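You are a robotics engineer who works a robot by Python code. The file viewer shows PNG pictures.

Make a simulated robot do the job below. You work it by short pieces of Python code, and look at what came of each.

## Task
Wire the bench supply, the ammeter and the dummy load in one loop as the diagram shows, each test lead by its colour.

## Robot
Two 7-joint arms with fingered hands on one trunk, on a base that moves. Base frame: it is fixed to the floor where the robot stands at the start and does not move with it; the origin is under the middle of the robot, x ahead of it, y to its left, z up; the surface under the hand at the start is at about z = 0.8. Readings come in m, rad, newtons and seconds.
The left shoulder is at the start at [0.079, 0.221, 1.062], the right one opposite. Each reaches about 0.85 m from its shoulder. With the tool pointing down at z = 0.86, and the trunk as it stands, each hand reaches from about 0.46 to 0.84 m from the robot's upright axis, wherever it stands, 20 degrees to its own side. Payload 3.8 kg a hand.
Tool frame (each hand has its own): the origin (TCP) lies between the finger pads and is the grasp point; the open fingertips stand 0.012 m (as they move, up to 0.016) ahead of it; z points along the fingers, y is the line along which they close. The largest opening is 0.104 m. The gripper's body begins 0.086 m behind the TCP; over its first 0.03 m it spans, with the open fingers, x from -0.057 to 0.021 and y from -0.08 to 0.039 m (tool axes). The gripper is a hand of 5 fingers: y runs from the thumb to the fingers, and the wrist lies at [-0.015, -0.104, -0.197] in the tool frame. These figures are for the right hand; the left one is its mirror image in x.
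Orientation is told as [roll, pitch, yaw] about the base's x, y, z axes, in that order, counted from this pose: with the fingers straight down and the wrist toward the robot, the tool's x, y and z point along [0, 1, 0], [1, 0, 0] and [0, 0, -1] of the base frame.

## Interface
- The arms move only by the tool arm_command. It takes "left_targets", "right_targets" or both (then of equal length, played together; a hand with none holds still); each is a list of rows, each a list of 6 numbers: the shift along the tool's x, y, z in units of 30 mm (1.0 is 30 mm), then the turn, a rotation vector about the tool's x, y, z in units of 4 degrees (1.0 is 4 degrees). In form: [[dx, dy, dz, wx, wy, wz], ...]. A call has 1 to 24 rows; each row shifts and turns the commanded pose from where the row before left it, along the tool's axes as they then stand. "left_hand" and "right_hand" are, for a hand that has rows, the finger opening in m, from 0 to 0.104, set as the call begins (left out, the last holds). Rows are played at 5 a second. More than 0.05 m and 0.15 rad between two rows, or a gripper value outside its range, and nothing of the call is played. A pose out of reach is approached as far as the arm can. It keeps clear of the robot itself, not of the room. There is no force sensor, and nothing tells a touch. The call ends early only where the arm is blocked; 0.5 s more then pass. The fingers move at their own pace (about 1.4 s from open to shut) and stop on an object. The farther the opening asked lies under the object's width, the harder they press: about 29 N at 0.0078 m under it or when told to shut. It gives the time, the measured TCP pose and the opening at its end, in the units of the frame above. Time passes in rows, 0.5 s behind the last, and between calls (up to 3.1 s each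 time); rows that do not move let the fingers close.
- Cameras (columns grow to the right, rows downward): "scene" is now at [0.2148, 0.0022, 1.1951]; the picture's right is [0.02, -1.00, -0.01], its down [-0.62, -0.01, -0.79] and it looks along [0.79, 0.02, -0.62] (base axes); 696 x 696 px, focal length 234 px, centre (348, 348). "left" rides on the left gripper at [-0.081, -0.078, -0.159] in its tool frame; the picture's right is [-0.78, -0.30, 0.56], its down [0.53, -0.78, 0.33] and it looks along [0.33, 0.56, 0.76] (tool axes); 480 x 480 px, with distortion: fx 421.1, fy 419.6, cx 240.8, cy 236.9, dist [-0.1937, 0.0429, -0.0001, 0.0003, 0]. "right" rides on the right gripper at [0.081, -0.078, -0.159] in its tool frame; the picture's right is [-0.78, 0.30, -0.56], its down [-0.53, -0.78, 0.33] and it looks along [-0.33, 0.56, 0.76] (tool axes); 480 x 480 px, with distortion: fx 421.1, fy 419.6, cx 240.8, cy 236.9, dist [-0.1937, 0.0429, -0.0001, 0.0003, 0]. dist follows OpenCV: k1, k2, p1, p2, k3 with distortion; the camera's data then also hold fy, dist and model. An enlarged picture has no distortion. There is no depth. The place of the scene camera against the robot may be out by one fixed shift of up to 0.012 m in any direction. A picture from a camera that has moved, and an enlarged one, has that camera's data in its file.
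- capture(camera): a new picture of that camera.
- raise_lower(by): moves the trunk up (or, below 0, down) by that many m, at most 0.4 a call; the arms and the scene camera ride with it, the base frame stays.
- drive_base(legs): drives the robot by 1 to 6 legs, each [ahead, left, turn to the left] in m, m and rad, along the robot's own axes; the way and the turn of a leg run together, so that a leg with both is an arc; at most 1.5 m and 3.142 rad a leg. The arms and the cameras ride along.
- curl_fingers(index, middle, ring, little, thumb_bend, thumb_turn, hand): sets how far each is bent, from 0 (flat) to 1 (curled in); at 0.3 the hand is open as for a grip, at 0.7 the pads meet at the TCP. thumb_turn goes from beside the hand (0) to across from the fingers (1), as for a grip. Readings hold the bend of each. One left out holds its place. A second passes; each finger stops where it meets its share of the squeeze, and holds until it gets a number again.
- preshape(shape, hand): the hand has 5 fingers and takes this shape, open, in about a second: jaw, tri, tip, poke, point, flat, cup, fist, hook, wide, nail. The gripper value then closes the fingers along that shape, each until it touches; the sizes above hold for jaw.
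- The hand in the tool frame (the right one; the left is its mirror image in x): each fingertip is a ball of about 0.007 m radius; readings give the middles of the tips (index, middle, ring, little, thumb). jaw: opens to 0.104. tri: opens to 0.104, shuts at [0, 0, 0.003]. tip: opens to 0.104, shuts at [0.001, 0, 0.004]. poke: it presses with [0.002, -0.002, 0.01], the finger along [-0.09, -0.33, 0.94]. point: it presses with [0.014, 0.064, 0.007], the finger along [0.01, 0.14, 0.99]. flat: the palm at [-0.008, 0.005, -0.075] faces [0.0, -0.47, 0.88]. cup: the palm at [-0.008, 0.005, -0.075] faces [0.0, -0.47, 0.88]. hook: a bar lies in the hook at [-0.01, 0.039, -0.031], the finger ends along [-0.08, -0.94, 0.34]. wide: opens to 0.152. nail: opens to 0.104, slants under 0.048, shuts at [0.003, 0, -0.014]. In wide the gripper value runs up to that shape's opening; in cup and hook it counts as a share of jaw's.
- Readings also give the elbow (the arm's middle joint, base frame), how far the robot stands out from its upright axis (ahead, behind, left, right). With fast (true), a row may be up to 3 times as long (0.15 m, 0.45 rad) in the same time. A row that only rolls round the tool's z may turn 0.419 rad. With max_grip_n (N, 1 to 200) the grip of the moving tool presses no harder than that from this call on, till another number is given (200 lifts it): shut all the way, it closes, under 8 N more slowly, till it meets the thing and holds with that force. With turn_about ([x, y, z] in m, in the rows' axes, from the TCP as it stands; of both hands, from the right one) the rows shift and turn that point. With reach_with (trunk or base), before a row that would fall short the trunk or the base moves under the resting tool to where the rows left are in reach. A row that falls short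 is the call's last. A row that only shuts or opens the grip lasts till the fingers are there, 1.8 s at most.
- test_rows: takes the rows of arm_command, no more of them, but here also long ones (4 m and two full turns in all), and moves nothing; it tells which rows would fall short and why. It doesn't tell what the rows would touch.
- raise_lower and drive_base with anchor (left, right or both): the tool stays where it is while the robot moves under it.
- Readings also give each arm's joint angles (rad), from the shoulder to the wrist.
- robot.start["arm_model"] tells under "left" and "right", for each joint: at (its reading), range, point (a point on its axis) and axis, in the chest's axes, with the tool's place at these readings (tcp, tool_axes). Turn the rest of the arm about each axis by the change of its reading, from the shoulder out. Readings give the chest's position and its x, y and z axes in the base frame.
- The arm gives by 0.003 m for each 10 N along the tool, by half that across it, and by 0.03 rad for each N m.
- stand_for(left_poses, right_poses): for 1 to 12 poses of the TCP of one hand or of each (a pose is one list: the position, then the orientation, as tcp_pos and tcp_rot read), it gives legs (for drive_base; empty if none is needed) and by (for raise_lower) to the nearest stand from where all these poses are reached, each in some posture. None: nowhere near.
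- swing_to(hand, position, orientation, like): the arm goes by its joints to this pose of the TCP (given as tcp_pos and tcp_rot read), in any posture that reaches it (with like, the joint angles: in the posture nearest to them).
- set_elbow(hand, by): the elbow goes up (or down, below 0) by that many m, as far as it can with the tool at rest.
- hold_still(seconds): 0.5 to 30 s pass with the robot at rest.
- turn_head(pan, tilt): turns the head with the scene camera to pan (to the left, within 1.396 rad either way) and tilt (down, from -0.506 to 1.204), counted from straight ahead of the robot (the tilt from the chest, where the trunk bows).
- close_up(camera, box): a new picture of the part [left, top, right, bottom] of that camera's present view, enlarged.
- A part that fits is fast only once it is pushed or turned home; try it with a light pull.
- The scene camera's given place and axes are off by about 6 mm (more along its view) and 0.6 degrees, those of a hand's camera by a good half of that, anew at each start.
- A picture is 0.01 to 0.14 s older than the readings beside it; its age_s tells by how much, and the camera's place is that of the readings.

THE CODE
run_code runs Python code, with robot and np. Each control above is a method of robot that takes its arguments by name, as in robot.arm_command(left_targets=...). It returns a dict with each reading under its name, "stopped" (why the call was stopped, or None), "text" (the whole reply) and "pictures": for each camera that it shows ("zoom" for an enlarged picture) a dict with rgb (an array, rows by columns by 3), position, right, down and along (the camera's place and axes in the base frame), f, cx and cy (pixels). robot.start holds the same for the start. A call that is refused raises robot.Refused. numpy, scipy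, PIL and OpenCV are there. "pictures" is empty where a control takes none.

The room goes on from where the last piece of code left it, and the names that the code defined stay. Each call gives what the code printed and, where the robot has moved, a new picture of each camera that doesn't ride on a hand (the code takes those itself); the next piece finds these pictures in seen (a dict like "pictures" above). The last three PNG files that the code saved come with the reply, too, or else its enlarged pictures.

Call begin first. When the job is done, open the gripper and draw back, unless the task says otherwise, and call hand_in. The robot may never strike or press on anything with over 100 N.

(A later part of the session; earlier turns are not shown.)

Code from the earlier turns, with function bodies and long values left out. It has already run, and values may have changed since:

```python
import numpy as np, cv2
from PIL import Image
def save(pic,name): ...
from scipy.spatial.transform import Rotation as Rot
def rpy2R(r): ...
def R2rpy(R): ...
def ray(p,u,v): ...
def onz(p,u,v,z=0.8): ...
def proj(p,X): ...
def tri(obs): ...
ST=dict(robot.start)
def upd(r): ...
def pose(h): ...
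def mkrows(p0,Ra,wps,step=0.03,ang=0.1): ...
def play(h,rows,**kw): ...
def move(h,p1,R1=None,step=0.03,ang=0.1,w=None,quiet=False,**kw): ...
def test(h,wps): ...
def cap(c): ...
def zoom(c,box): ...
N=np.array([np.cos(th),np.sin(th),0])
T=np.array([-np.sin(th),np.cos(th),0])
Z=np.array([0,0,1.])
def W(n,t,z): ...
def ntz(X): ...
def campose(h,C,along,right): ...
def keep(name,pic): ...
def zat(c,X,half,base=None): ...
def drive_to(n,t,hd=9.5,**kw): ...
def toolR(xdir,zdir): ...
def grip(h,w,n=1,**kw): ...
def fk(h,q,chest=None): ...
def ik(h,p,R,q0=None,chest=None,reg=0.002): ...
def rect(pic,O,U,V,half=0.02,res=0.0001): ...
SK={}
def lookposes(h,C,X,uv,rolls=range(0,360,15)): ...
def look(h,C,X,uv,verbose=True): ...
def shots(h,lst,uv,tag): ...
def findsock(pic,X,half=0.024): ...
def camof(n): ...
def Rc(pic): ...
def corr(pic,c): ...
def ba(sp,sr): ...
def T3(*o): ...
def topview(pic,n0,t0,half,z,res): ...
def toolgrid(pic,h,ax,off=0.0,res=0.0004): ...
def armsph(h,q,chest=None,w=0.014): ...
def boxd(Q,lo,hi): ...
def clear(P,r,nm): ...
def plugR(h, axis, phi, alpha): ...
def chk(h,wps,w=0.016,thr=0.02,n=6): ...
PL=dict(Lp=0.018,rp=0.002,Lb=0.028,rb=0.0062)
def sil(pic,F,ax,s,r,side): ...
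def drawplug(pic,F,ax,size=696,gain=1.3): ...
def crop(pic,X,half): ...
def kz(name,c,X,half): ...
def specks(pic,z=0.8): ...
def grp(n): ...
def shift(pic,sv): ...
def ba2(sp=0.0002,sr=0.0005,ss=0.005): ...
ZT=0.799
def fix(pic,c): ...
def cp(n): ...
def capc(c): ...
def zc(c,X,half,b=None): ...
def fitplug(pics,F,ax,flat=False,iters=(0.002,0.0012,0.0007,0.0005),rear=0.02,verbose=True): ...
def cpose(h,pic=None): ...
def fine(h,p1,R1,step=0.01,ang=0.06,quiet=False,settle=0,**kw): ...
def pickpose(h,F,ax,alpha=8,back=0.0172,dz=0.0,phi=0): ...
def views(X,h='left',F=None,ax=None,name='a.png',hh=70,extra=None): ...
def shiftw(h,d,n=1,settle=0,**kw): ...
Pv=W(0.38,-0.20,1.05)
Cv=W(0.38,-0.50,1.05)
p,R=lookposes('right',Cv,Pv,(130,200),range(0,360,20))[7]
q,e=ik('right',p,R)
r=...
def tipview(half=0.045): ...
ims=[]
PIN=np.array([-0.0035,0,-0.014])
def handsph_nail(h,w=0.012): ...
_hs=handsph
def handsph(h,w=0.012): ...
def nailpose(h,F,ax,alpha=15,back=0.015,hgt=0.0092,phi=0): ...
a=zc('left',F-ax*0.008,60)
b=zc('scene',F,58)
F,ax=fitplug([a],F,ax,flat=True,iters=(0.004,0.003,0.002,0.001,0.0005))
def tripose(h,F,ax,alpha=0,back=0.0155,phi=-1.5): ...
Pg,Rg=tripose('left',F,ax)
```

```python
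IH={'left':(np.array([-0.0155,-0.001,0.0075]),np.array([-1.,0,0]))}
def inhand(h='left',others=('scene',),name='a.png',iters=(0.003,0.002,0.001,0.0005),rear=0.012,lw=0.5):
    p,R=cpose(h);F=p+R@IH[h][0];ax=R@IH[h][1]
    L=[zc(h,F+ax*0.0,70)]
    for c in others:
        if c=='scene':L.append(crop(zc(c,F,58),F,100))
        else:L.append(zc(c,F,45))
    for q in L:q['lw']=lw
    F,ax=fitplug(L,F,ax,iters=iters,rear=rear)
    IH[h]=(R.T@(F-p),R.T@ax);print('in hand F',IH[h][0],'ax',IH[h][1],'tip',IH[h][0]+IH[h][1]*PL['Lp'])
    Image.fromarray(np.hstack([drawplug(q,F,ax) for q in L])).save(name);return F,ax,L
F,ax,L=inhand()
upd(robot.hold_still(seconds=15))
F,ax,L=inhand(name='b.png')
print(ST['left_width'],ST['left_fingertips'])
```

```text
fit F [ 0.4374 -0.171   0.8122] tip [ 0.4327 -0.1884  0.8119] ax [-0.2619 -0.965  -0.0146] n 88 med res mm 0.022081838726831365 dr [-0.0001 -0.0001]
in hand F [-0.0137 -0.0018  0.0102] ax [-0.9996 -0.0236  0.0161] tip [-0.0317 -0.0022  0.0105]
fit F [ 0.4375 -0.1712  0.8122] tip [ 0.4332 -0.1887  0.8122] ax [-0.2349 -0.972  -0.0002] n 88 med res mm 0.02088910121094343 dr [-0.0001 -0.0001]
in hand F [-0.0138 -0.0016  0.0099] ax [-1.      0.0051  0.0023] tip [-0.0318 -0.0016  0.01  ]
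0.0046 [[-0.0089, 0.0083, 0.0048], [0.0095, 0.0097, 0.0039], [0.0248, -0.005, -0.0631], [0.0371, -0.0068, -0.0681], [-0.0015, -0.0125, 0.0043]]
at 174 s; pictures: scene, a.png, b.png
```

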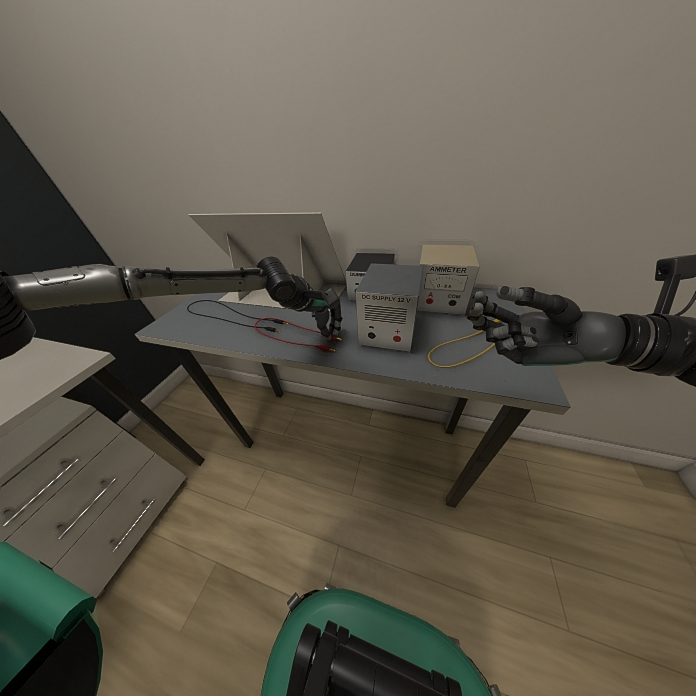

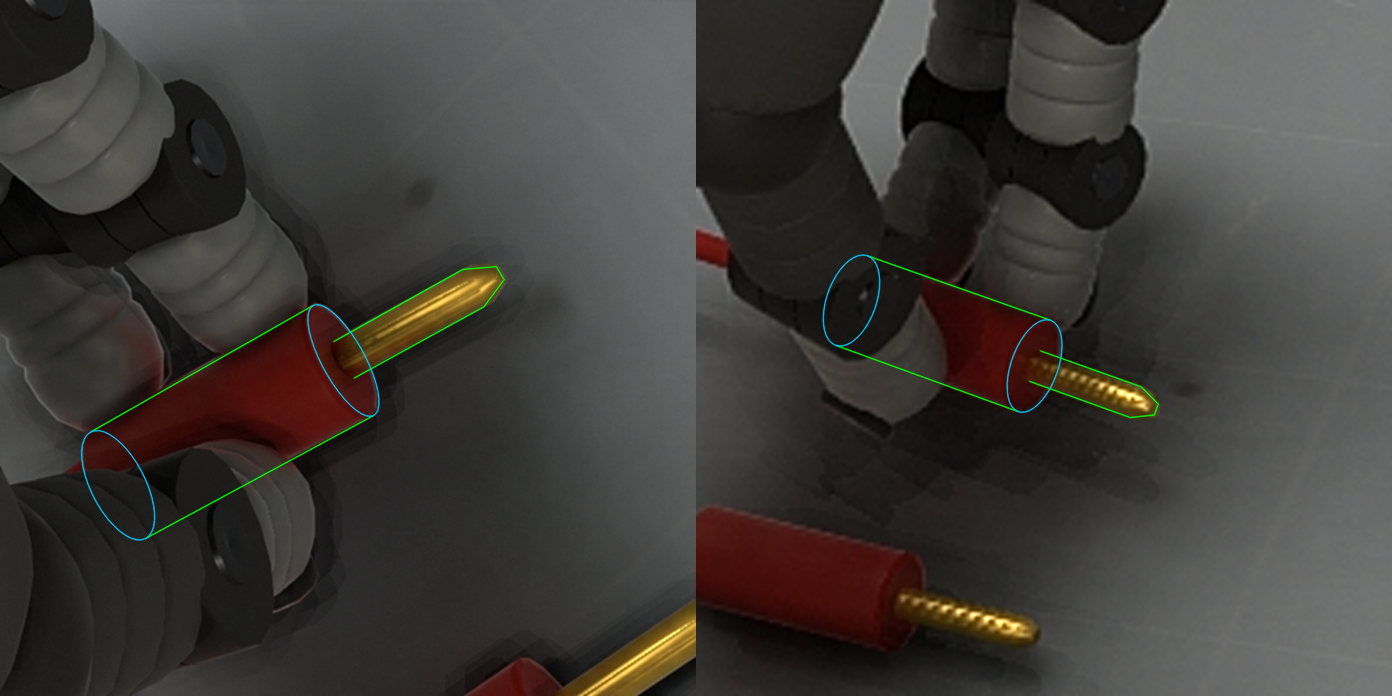

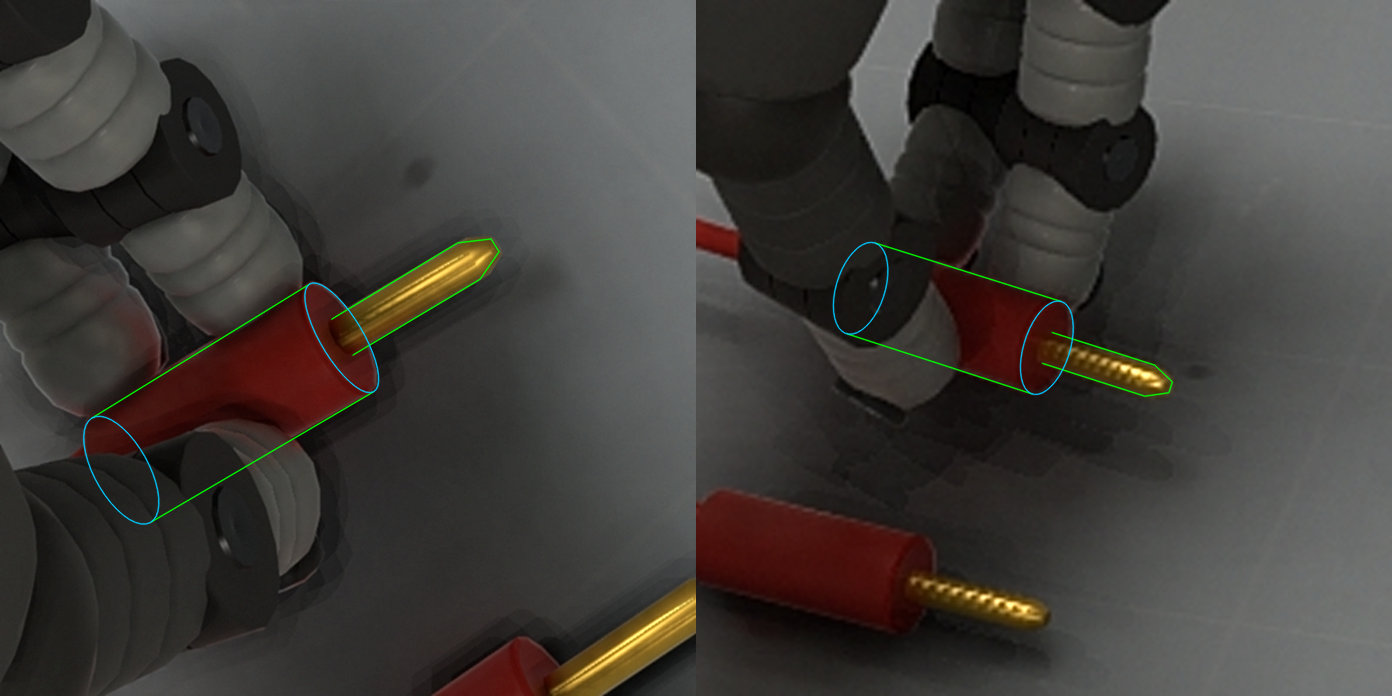

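```python
p,R=cpose('left')
fine('left',p+Z*0.01+N*0.04,R,step=0.012)
p,R=cpose('left');tgt=p.copy();tgt[2]=0.8148
fine('left',tgt,R,step=0.005,settle=2)
grip('left',0.024);grip('left',0.024,n=2)
p,R=cpose('left');F=p+R@IH['left'][0];ax=R@IH['left'][1];ax[2]=0;ax/=np.linalg.norm(ax)
shiftw('left',Z*0.05,n=4)
upd(robot.preshape(shape='nail',hand='left'));grip('left',0.024)
Pg,Rg=nailpose('left',F,ax)
fine('left',Pg+Z*0.03,Rg,step=0.015,settle=2)
def tablefit(F,ax,h='left',name='a.png',iters=(0.004,0.003,0.002,0.001,0.0005),lw=0.5,scene=True):
    F=F.copy();F[2]=ZT+0.006
    a=zc(h,F-ax*0.004,70);a['lw']=lw
    F,ax=fitplug([a],F,ax,flat=True,iters=iters);ims=[drawplug(a,F,ax)]
    if scene:ims.append(drawplug(crop(zc('scene',F,58),F-ax*0.008,150),F,ax))
    Image.fromarray(np.hstack(ims)).save(name);return F,ax
F,ax=tablefit(F,ax)
```

```text
left ntz [ 0.4815 -0.1587  0.8311] err mm [-0.59 -0.59 -1.08] rot [0.02 0.11 0.02] w 0.0038
left ntz [ 0.4815 -0.1591  0.8161] err mm [-0.04 -0.46  1.28] rot [ 0.13 -0.02  0.12] w 0.0038
left ntz [ 0.4791 -0.157   0.8233] err mm [-1.17  0.9  -0.51] rot [-0.03  0.43  0.02] w 0.0243
fit F [ 0.4791 -0.173   0.805 ] tip [ 0.4771 -0.1909  0.805 ] ax [-0.1131 -0.9936 -0.    ] n 44 med res mm 0.013920624577907482 dr [-0.     -0.0001]
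at 185 s; pictures: scene, a.png
```

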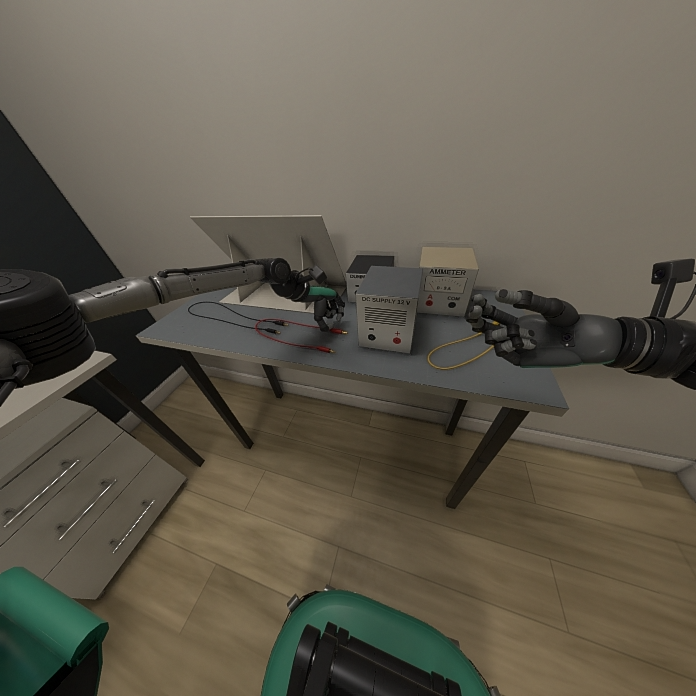

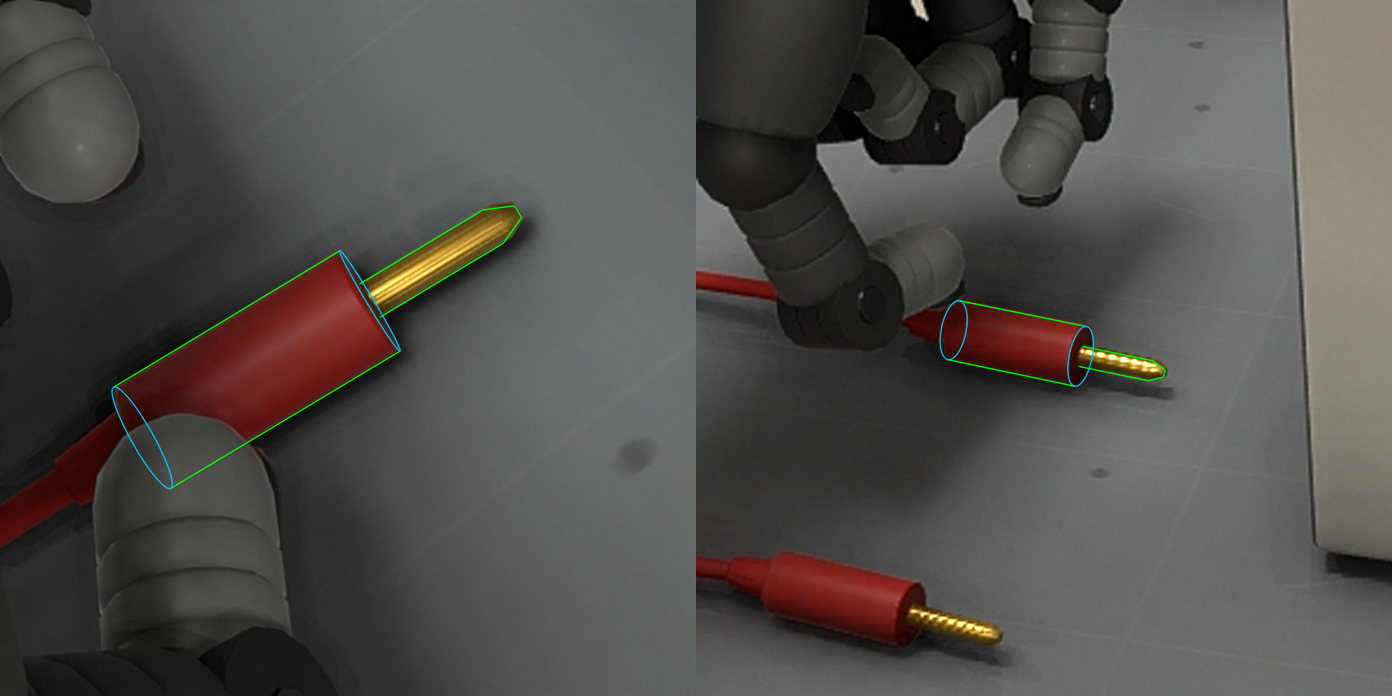

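```python
def nailpick(F,ax,h='left',alpha=15,back=0.015,force=5):
    Pg,Rg=nailpose(h,F,ax,alpha,back)
    fine(h,Pg+Z*0.015,Rg,step=0.01)
    fine(h,Pg+Z*0.003,Rg,step=0.006,settle=1)
    fine(h,Pg-Z*0.001,Rg,step=0.002,settle=1)
    grip(h,0.0,max_grip_n=force);grip(h,0.0,n=3)
    p,R=cpose(h);print(ST[h+'_width'],ST[h+'_fingertips'],ntz(p),ntz(Pg))
    IH[h]=(R.T@(F-p),R.T@ax)
    shiftw(h,Z*0.012,n=4,settle=2)
    print(ST[h+'_width'],ST[h+'_fingertips'],ntz(cpose(h)[0]))
nailpick(F,ax)
F,ax,L=inhand()
```

```text
left ntz [ 0.4813 -0.1606  0.8096] err mm [ 0.5  -2.24  0.81] rot [-0.07 -0.15 -0.19] w 0.0243
left ntz [ 0.481  -0.1572  0.7965] err mm [ 0.18  1.15 -0.23] rot [-0.01  0.03  0.34] w 0.0243
left ntz [ 0.479  -0.1585  0.7931] err mm [-1.83 -0.16  0.33] rot [-0.07 -0.03 -0.25] w 0.0247
0.0078 [[-0.0037, 0.0089, -0.0138], [0.0081, -0.0042, -0.0553], [0.025, -0.0067, -0.0624], [0.0356, -0.0067, -0.068], [-0.0033, -0.0125, -0.0155]] [ 0.4806 -0.1581  0.7923] [ 0.4808 -0.1583  0.7938]
0.0078 [[-0.0028, 0.0102, -0.0138], [0.0098, -0.0038, -0.0538], [0.025, -0.0066, -0.0616], [0.0367, -0.0069, -0.0668], [-0.0033, -0.0125, -0.0155]] [ 0.4813 -0.1576  0.8028]
fit F [ 0.4782 -0.1726  0.8155] tip [ 0.4761 -0.1904  0.8159] ax [-0.1161 -0.993   0.0205] n 88 med res mm 0.023245174911621893 dr [-0.     -0.0001]
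in hand F [-0.0179 -0.0013 -0.0083] ax [-0.9711  0.002   0.2385] tip [-0.0354 -0.0013 -0.004 ]
at 190 s; pictures: scene, a.png
```

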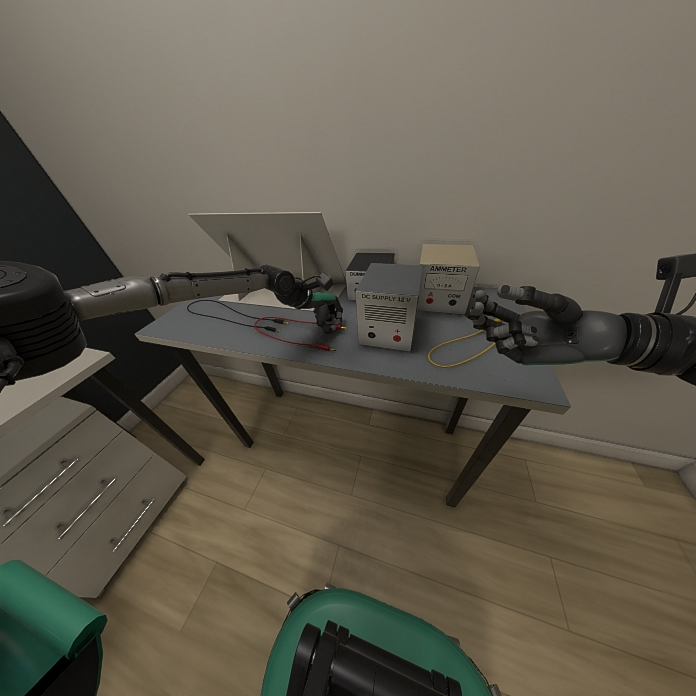

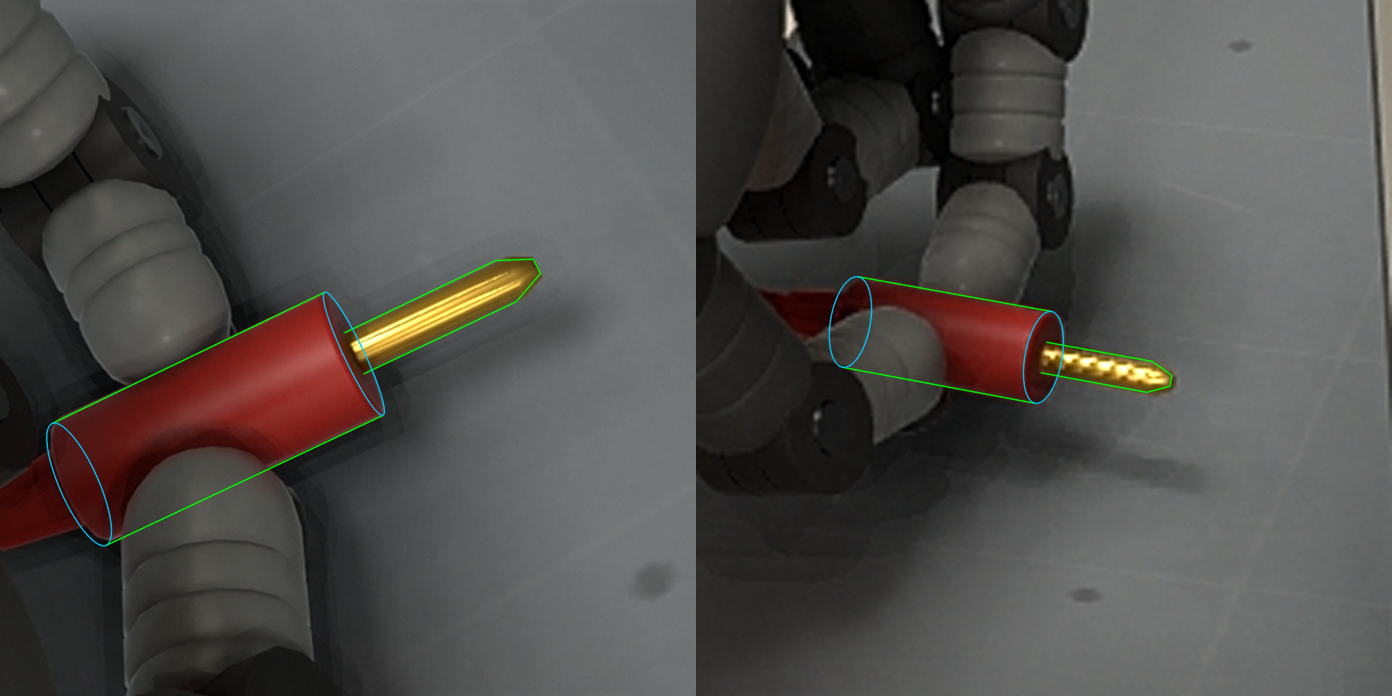

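```python
for f in(10,16):
    grip('left',0.0,n=5,max_grip_n=f);upd(robot.hold_still(seconds=3))
    print(f,ST['left_width'],ST['left_fingertips'])
    F,ax,L=inhand(name=f'f{f}.png')
```

```text
10 0.0068 [[-0.0036, 0.0096, -0.0137], [0.0091, -0.0032, -0.056], [0.025, -0.0066, -0.0616], [0.0361, -0.007, -0.0677], [-0.0035, -0.0139, -0.0157]]
fit F [ 0.4773 -0.1727  0.8154] tip [ 0.4749 -0.1905  0.8159] ax [-0.1348 -0.9905  0.0261] n 88 med res mm 0.02430706443719939 dr [-0.     -0.0001]
in hand F [-0.0181 -0.0022 -0.0084] ax [-0.9723 -0.0168  0.233 ] tip [-0.0356 -0.0025 -0.0042]
16 0.0061 [[-0.0036, 0.0096, -0.0137], [0.009, -0.0017, -0.0586], [0.0251, -0.0043, -0.0645], [0.0367, -0.0062, -0.0702], [-0.0023, -0.0131, -0.0153]]
fit F [ 0.4769 -0.1724  0.8152] tip [ 0.4741 -0.1902  0.8156] ax [-0.1508 -0.9884  0.0201] n 88 med res mm 0.027670233738607466 dr [-0.     -0.0001]
in hand F [-0.0178 -0.0026 -0.0083] ax [-0.9706 -0.0329  0.2386] tip [-0.0353 -0.0032 -0.004 ]
at 199 s; pictures: scene, f10.png, f16.png
```

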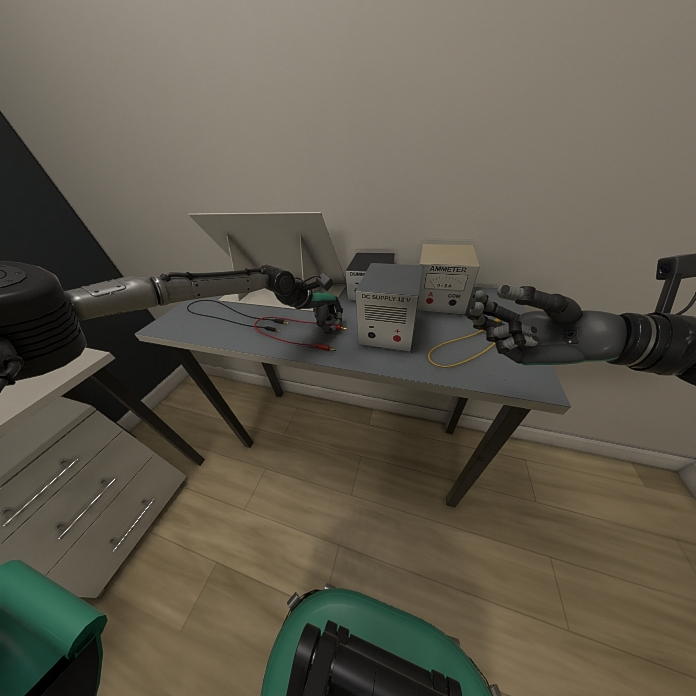

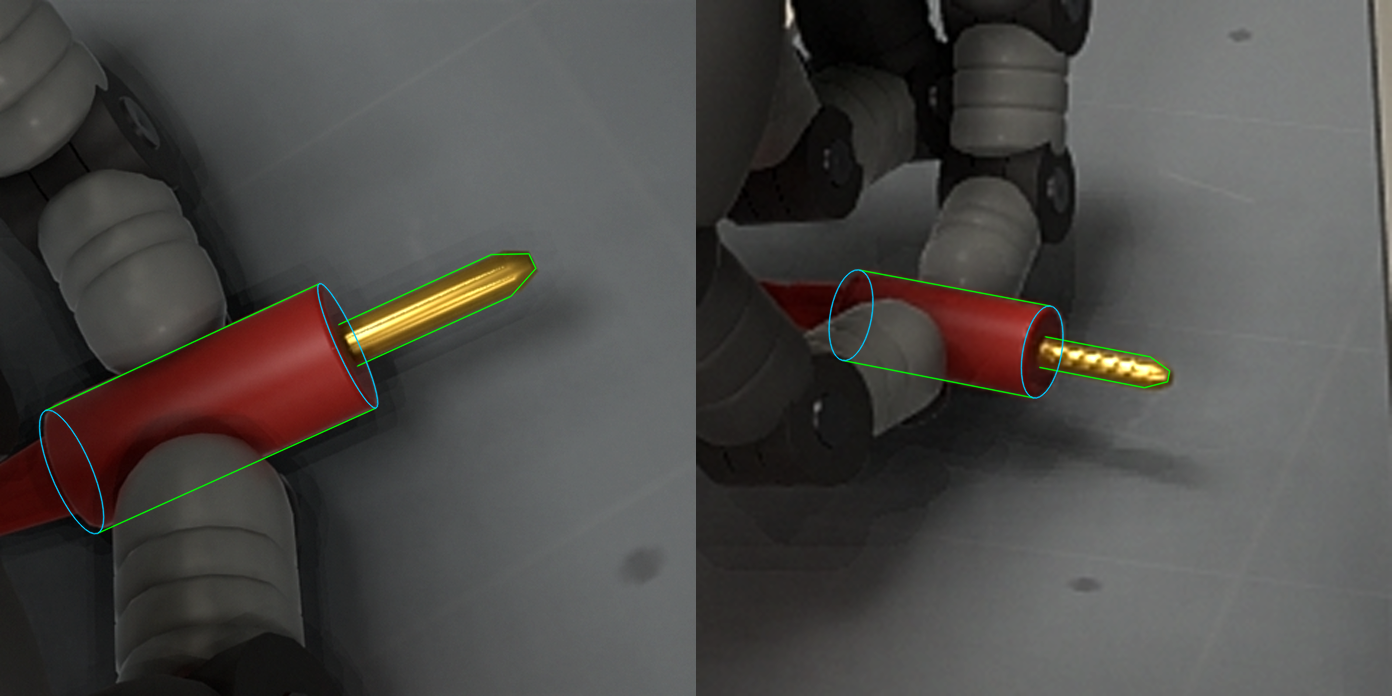

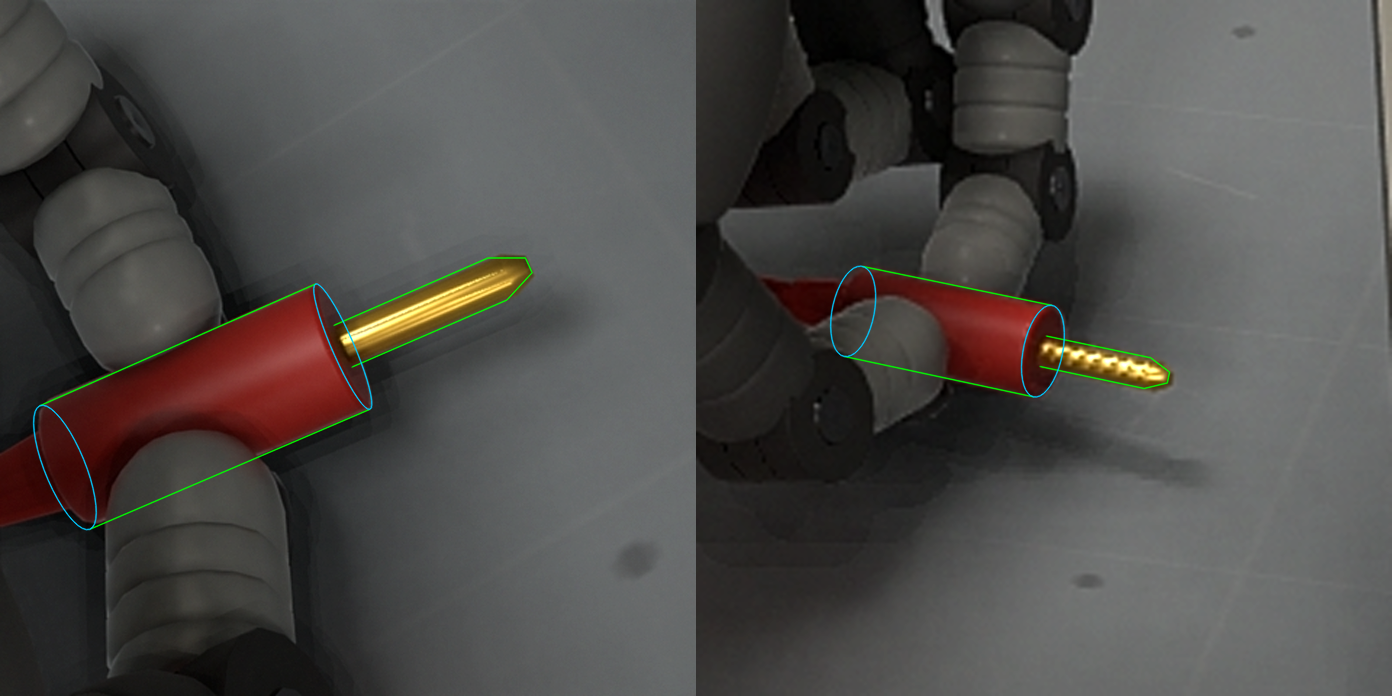

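```python
def toolfor(h,Fw,axw,phi):
    f,a=IH[h];al=np.degrees(np.arcsin(a[2]));R=plugR(h,axw,phi,al)
    axw=np.array(axw)/np.linalg.norm(axw);v=np.cross(R@a,axw);R=Rot.from_rotvec(v/np.linalg.norm(v)*np.arcsin(np.linalg.norm(v))).as_matrix()@R
    return Fw-R@f,R
def dirn(deg,up=0): return (N*np.cos(np.radians(deg))+T*np.sin(np.radians(deg)))*np.cos(np.radians(up))+Z*np.sin(np.radians(up))
AX={'S+':dirn(0.3),'S-':dirn(0.3),'A':dirn(-0.1),'COM':dirn(-0.1),'L+':dirn(2.6),'L-':dirn(2.6)}
def atgap(k,gap,phi,h='left',off=np.zeros(3)): return toolfor(h,SK[k]+off-AX[k]*(gap+PL['Lp']),AX[k],phi)
def los(C,X,P,r):
    d=X-C;Ld=np.linalg.norm(d);d=d/Ld;s=np.clip((P-C)@d,0,Ld);return (np.linalg.norm(C+s[:,None]*d-P,axis=1)-r).min()
def findobs(h,Cs,X,other,uvs=((130,200),),rolls=range(0,360,15),top=5,q0=None):
    out=[];PO,rO,_=other
    for C in Cs:
        lo=los(C,X,PO,rO)
        for uv in uvs:
            for p,R in lookposes(h,C,X,uv,rolls):
                P_,r_,nm=handsph(h,0.02);c=min(clear(P_@R.T+p,r_,nm).values())
                if c[0]<0.015:continue
                q,e=ik(h,p,R,q0)
                if e>0.001:continue
                P_,r_,nm=armsph(h,q);c=min(clear(P_,r_,nm).values());dd=(np.linalg.norm(P_[:,None]-PO[None],axis=2)-r_[:,None]-rO[None]).min()
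                if c[0]>0.015 and dd>0.03:out.append((np.abs(q-(ST[h+'_joint angles'] if q0 is None else q0)).sum(),p,R,q,c,dd,lo,C))
    out.sort(key=lambda o:o[0])
    for o in out[:top]:print(round(o[0],2),'cam',ntz(o[7]),'tcp',ntz(o[1]),o[3].round(2),o[4],'other',round(o[5],3),'los',round(o[6],4))
    return out
wps=[toolfor('left',W(0.47,-0.17,0.87),dirn(-98),0),toolfor('left',W(0.385,-0.22,0.875),dirn(-55),5),toolfor('left',W(0.385,-0.31,0.86),dirn(0),10),atgap('S+',0.02,10)]
chk('left',wps+[atgap('S+',-0.018,10)])
q=np.array(ST['left_joint angles'])
for p,R in wps+[atgap('S+',0.003,10)]:q,e=ik('left',p,R,q)
obs=findobs('right',[W(0.385,-0.62,0.87),W(0.385,-0.62,0.90)],SK['S+']-N*0.005,armsph('left',q))
```

```text
chk {'table': (0.017, 'index'), 'supply': (0.0082, 'thumb')} q [ 2.03  0.22 -1.97  1.31  1.47 -1.63  2.76]
1.79 cam [ 0.385 -0.62   0.9  ] tcp [ 0.3498 -0.4279  0.8949] [ 1.81  0.99 -1.93  1.83 -0.09  0.48 -1.53] (0.0269, 'index') other 0.037 los 0.0193
1.98 cam [ 0.385 -0.62   0.87 ] tcp [ 0.3619 -0.4282  0.8997] [ 1.76  0.97 -1.89  1.78  0.04  0.56 -1.36] (0.0314, 'index') other 0.038 los 0.0203
4.77 cam [ 0.385 -0.62   0.87 ] tcp [ 0.4457 -0.439   0.9117] [ 1.91  0.67 -2.02  1.25  0.24  0.99 -0.02] (0.0408, 'cam') other 0.034 los 0.0203
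5.32 cam [ 0.385 -0.62   0.87 ] tcp [ 0.46   -0.4422  0.9008] [ 1.86  0.59 -1.99  1.08  0.26  1.09  0.24] (0.041, 'cam') other 0.05 los 0.0203
5.44 cam [ 0.385 -0.62   0.9  ] tcp [ 0.4587 -0.4395  0.9137] [ 1.97  0.58 -2.07  1.13  0.22  1.04  0.29] (0.0489, 'middle') other 0.042 los 0.0193
at 199 s; pictures: none, as the robot has not moved
```

```python
obs=findobs('right',[W(0.375,-0.68,0.885)],SK['S+']-N*0.005,armsph('left',q),top=3)
_,p,R,qr,*_=obs[0]
chk('right',[(p+Z*0.06-T*0.03,R),(p,R)])
move('right',p+Z*0.06-T*0.03,R);move('right',p,R)
for p,R in wps: 
    r=move('left',p,R,step=0.015,ang=0.08)
    if r['stopped']:break
upd(robot.turn_head(pan=0.0,tilt=0.5))
F,ax,L=inhand(others=('right',))
```

```text
1.18 cam [ 0.375 -0.68   0.885] tcp [ 0.3415 -0.4878  0.8955] [ 1.65  1.15 -1.79  1.82 -0.1   0.64 -1.57] (0.0254, 'index') other 0.088 los 0.0199
1.65 cam [ 0.375 -0.68   0.885] tcp [ 0.3526 -0.4875  0.9101] [ 1.77  1.13 -1.86  1.81 -0.1   0.68 -1.25] (0.0446, 'index') other 0.077 los 0.0199
2.19 cam [ 0.375 -0.68   0.885] tcp [ 0.367  -0.4882  0.9213] [ 1.87  1.09 -1.92  1.77 -0.07  0.73 -0.96] (0.0635, 'index') other 0.071 los 0.0199
chk {} q [ 1.62  1.15 -1.75  1.82 -0.14  0.64 -1.55]
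right at [ 0.4225 -0.4536  0.9586] err [0.0002 0.0007 0.0031] rot err deg [ 0.02 -0.25 -0.53] w 0.0204
right at [ 0.4173 -0.4251  0.8942] err [-0.     -0.0004 -0.0013] rot err deg [-0.08  0.1   0.3 ] w 0.0204
left at [ 0.4928 -0.0731  0.8575] err [-0.0005  0.0015 -0.0002] rot err deg [ 0.36 -0.09 -0.06] w 0.0062
left at [ 0.4065 -0.1418  0.8632] err [ 0.0006 -0.0001  0.0007] rot err deg [-0.14 -0.16 -0.31] w 0.0061
left at [ 0.4157 -0.2453  0.8465] err [ 0.     -0.0005 -0.001 ] rot err deg [0.21 0.23 0.43] w 0.0061
left at [ 0.4277 -0.2593  0.8273] err [0.0003 0.0009 0.0009] rot err deg [-0.32  0.24 -0.18] w 0.0054
fit F [ 0.3939 -0.3261  0.8413] tip [ 0.4119 -0.3258  0.8417] ax [0.9996 0.0161 0.0213] n 88 med res mm 0.023471273642568777 dr [-0.0002 -0.0002]
in hand F [-0.0188 -0.0034 -0.0101] ax [-0.9765 -0.0257  0.2141] tip [-0.0364 -0.0039 -0.0063]
at 212 s; pictures: scene, a.png
```

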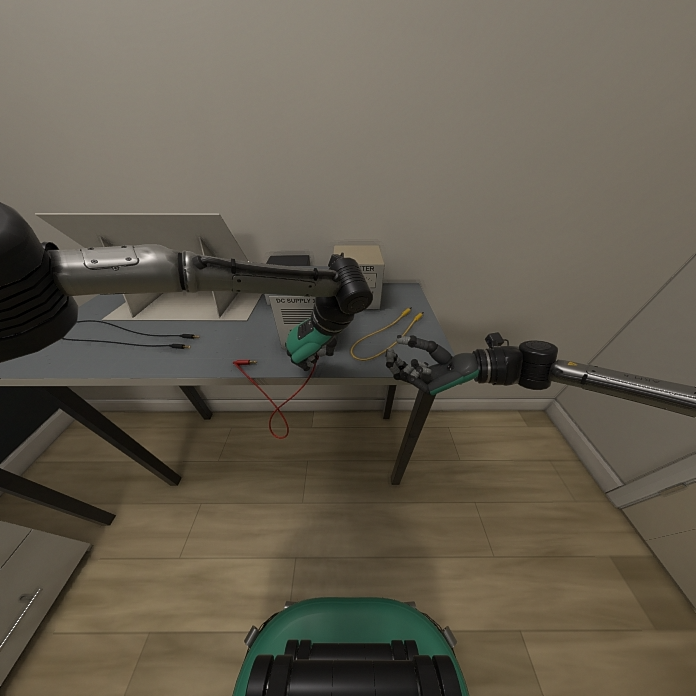

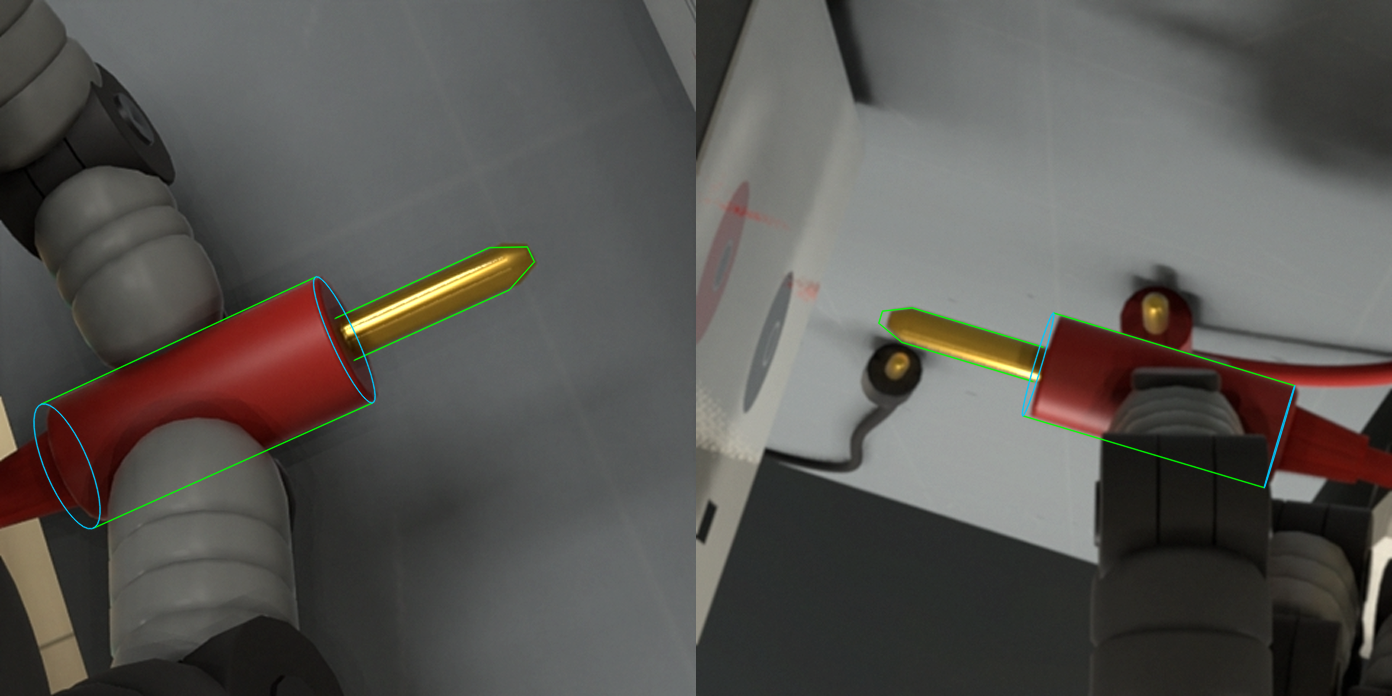

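```python
def sockfix(pic,k,verbose=True):
    uv,sc,rad,rms,im=findsock(pic,SK[k],half=0.03)
    o,d=ray(pic,*uv);v=SK[k]-o;off=v-d*(v@d)
    if verbose:print(pic['cam'],'socket',k,'score',round(float(sc),2),'r',round(rad,4),'rms',round(rms*1e3,2),'shift mm',(ntz(off)*1e3).round(2))
    return off,sc,im
def mark(im,pic,X,col=(255,0,255)):
    k=im.shape[0]/pic['rgb'].shape[0];u=proj(pic,X)*k-0.5;cv2.drawMarker(im,(int(round(u[0])),int(round(u[1]))),col,cv2.MARKER_CROSS,14,1)
def rel(k,h='left',cams_=('left','right'),offs=None,name='a.png',half={'left':90,'right':55,'scene':58},lw=0.5,iters=(0.003,0.002,0.001,0.0005),rear=0.012):
    p,R=cpose(h);F=p+R@IH[h][0];ax=R@IH[h][1];L=[];offs=dict(offs or {})
    for c in cams_:
        q=zc(c,(F+SK[k])/2,half[c]);q['lw']=lw
        if c=='scene':q=crop(q,(F+SK[k])/2,120)
        if c not in offs:
            off,sc,im=sockfix(q,k)
            offs[c]=off if sc>0.75 else np.zeros(3)
        q['position']=q['position']+offs[c];L.append(q)
    F,ax=fitplug(L,F,ax,iters=iters,rear=rear,verbose=False)
    tip=F+ax*PL['Lp'];B=np.stack([AX[k],np.cross(Z,AX[k]),Z],1)
    IH[h]=(R.T@(F-p),R.T@ax)
    print('tip-socket mm (in,left,up)',((tip-SK[k])@B*1e3).round(2),'axis deg (left,up)',np.degrees((ax@B)[1:]).round(2),'in hand',IH[h][0],IH[h][1])
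    ims=[]
    for q in L:
        im=drawplug(q,F,ax);mark(im,q,SK[k]);ims.append(im)
    Image.fromarray(np.hstack(ims)).save(name)
    return offs
offs=rel('S+')
```

```text
left socket S+ score 0.38 r 0.0105 rms 0.88 shift mm [ 0.07 -5.5  -1.54]
right socket S+ score 0.94 r 0.0097 rms 0.22 shift mm [ 1.93 -0.66 -2.8 ]
tip-socket mm (in,left,up) [-20.31   1.83  -0.03] axis deg (left,up) [0.29 2.17] in hand [-0.018  -0.0021 -0.0073] [-0.9794 -0.0345  0.1991]
at 212 s; pictures: a.png
```

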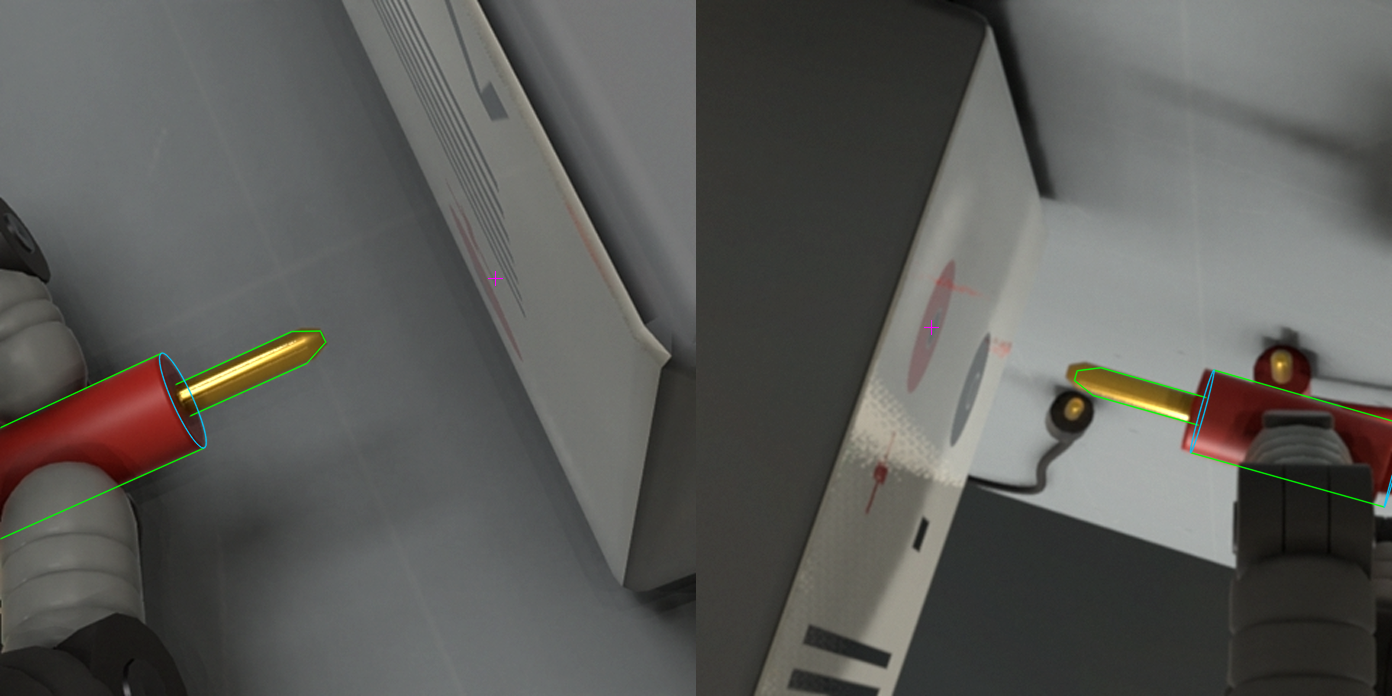

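```python
def pixoff(pic,k,u,v,size=696):
    s=pic['rgb'].shape[0]/size;o,d=ray(pic,u*s,v*s);w=SK[k]-o;return w-d*(w@d)
def mark(im,pic,X,col=(255,0,255)):
    k=im.shape[0]/pic['rgb'].shape[0];u=proj(pic,X)*k-0.5;u=(int(round(u[0])),int(round(u[1])));cv2.circle(im,u,2,col,-1)
p,R=cpose('left');q=zc('left',(p+R@IH['left'][0]+SK['S+'])/2,90)
offs['left']=pixoff(q,'S+',487,284);print(ntz(offs['left']))
offs=rel('S+',offs=offs)
def aim(k,gap,h='left',rot=True,step=0.003,off=np.zeros(3),settle=2):
    # uses the last rel(): plug pose = cpose * IH
    p,R=cpose(h);F=p+R@IH[h][0];ax=R@IH[h][1]
    v=np.cross(ax,AX[k]) if rot else np.zeros(3);dR=Rot.from_rotvec(v).as_matrix()
    R1=dR@R;tip_t=IH[h][0]+IH[h][1]*PL['Lp'];p1=SK[k]+off-AX[k]*gap-R1@tip_t
    return play(h,mkrows(p,R,[(p1,R1)],step,0.02)+[[0.]*6]*settle)
aim('S+',0.004)
o2=rel('S+',offs={'left':offs['left']},name='b.png')
```

```text
[0.0011 0.0002 0.0001]
tip-socket mm (in,left,up) [-19.15   2.03  -0.13] axis deg (left,up) [0.39 1.59] in hand [-0.0192 -0.002  -0.0071] [-0.9775 -0.0308  0.2085]
right socket S+ score 0.87 r 0.0097 rms 0.21 shift mm [ 1.95 -0.66 -2.78]
tip-socket mm (in,left,up) [-4.09 -1.25 -0.15] axis deg (left,up) [-0.01 -0.75] in hand [-0.0195 -0.0018 -0.0067] [-0.9749 -0.0272  0.221 ]
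at 214 s; pictures: scene, a.png, b.png
```

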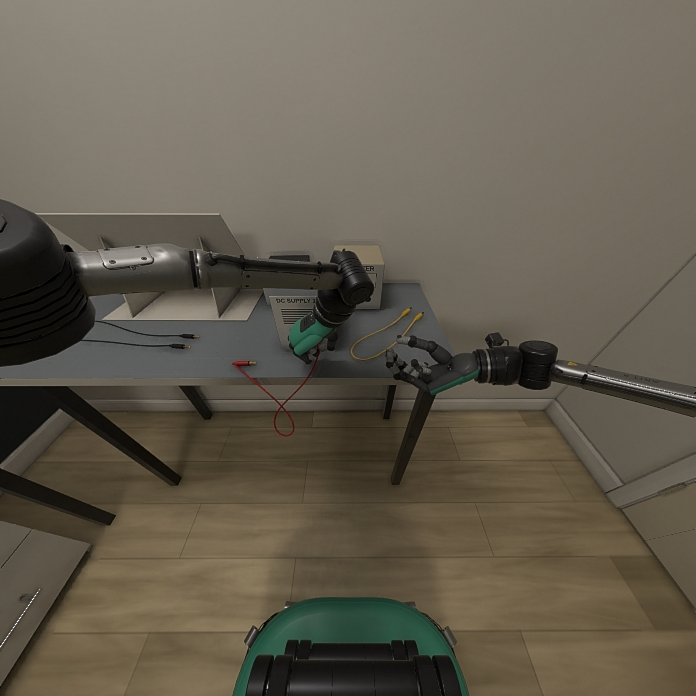

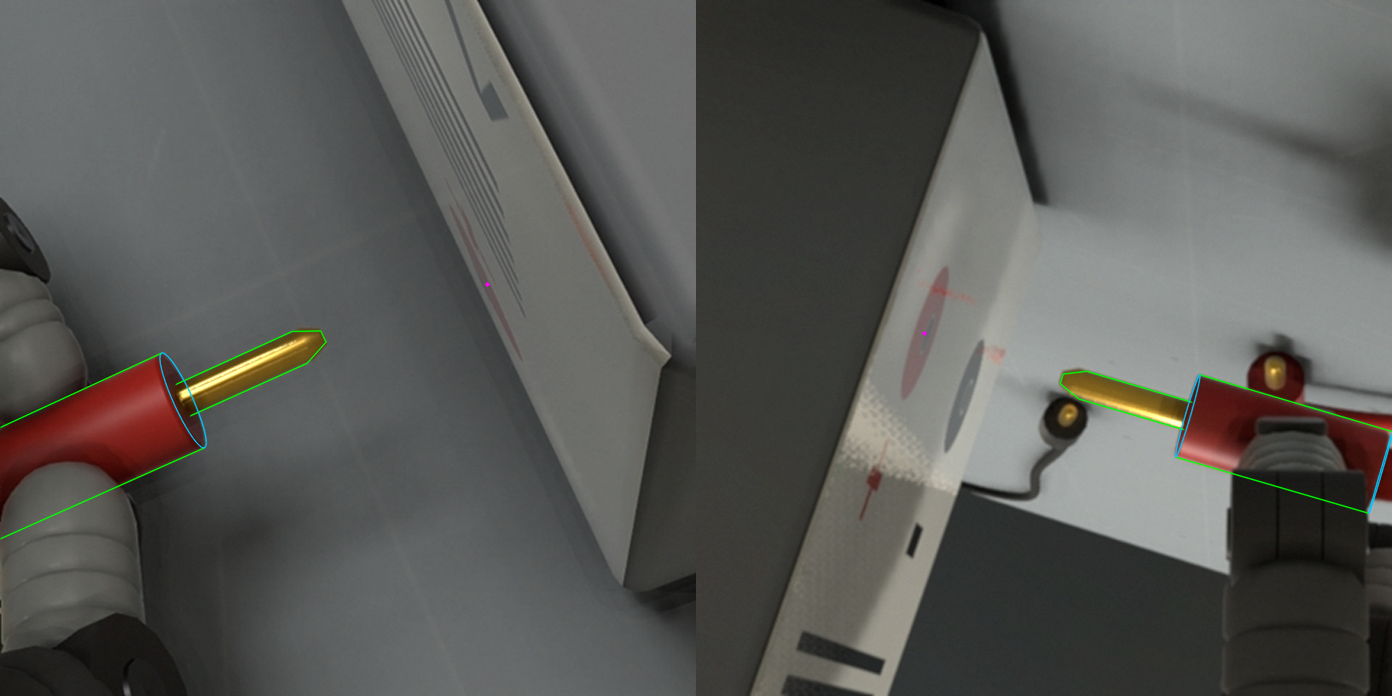

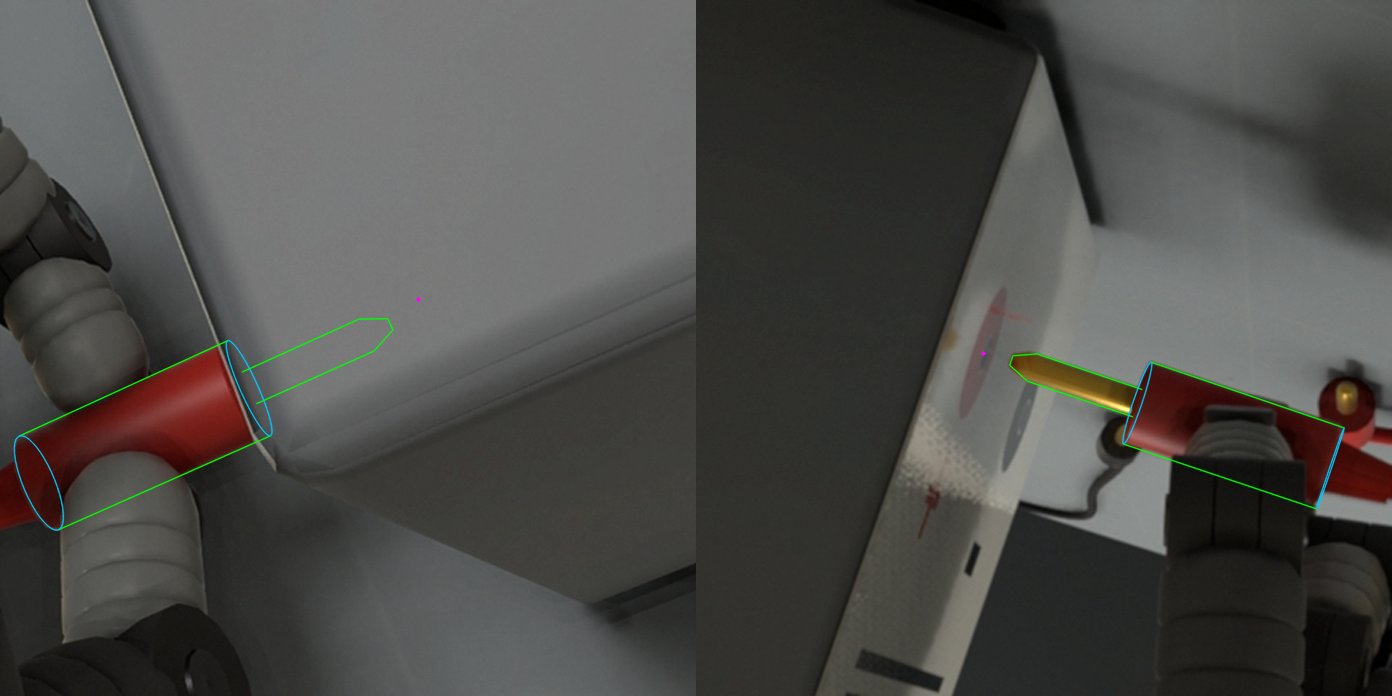

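```python
q2=zc('left',SK['S+'],90)
def roff(pic,X,u,v,size=696):
    s=pic['rgb'].shape[0]/size;o,d=ray(pic,u*s,v*s);w=X-o;return ntz(w-d*(w@d))*1e3
Xc=W(0.4322,-0.3595,0.951)
print(roff(q,Xc,668,358), roff(q,W(0.4322,-0.3595,0.803),623,583))
p,R=cpose('left');q2=zc('left',(p+R@IH['left'][0]+SK['S+'])/2,90)
def edgeview(pic,O,name=None): return rect(pic,O,-T,-N,0.008,0.00004)
a=edgeview(q,Xc);b=edgeview(q2,Xc)
for im in(a,b):cv2.line(im,(200,0),(200,400),(0,255,0),1);cv2.line(im,(0,200),(400,200),(0,255,0),1)
Image.fromarray(np.hstack([a,b])).save('a.png')
p1,R1=pose('left');p2,R2,_=fk('left',ST['left_joint angles'])
tt=IH['left'][0]+IH['left'][1]*0.018
print([ntz(pp+RR@tt-SK['S+'])*1e3 for pp,RR in((p,R),(p1,R1),(p2,R2))])
```

```text
[0.8368 0.391  0.1612] [0.749  0.3276 0.0425]
[array([-4.0794, -1.2752, -0.151 ]), array([-3.6252, -1.4861, -1.7489]), array([-2.833 , -0.5405, -1.9698])]
at 214 s; pictures: a.png
```

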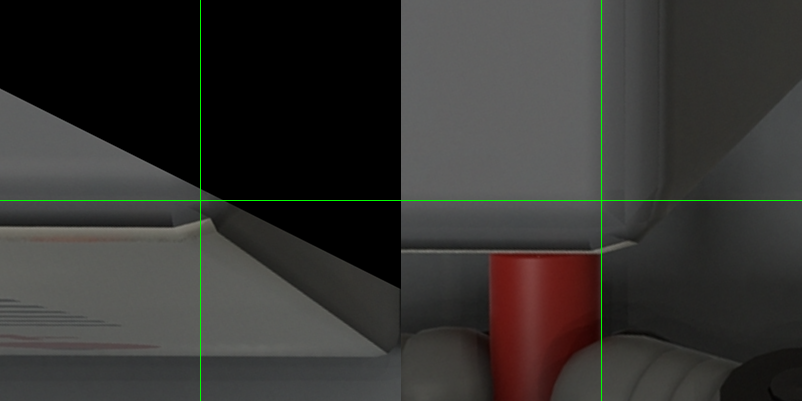

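```python
def side(k,c='right',name='a.png',half=45,off=None,fit=True,h='left'):
    q=zc(c,SK[k]-AX[k]*0.015,half)
    if c=='scene':q=crop(q,SK[k]-AX[k]*0.015,120)
    q['position']=q['position']+(offs[c] if off is None else off)
    lf=np.cross(Z,AX[k]);d=q['position']-SK[k];d-=AX[k]*(d@AX[k]);d/=np.linalg.norm(d);V=np.cross(AX[k],d)
    if V[2]>0:V=-V
    res=0.0001;im=np.clip(rect(q,SK[k]-AX[k]*0.015,AX[k],V,0.035,res)*1.3,0,255).astype(np.uint8);kk=350
    for s in range(-45,20,5):
        x=int(kk+(s+15)*10);cv2.line(im,(x,kk-100),(x,kk-80 if s else kk+100),(0,255,0),1);cv2.putText(im,str(s),(x-10,kk-105),0,0.4,(0,255,0),1)
    cv2.line(im,(0,kk),(700,kk),(0,255,255),1)
    return im[150:550]
ims=[side('S+')]
shiftw('left',AX['S+']*0.006,n=4,settle=2);ims.append(side('S+'))
shiftw('left',AX['S+']*0.004,n=3,settle=2);ims.append(side('S+'))
print(ST['left_width'],ST['left_fingertips'],ntz(cpose('left')[0]))
Image.fromarray(np.vstack(ims)).save('a.png')
```

```text
0.0059 [[-0.0046, 0.0082, -0.0146], [0.009, -0.0017, -0.0586], [0.0251, -0.0043, -0.0645], [0.0367, -0.0062, -0.0702], [-0.0022, -0.0134, -0.0156]] [ 0.4034 -0.3272  0.8282]
at 218 s; pictures: scene, a.png
```

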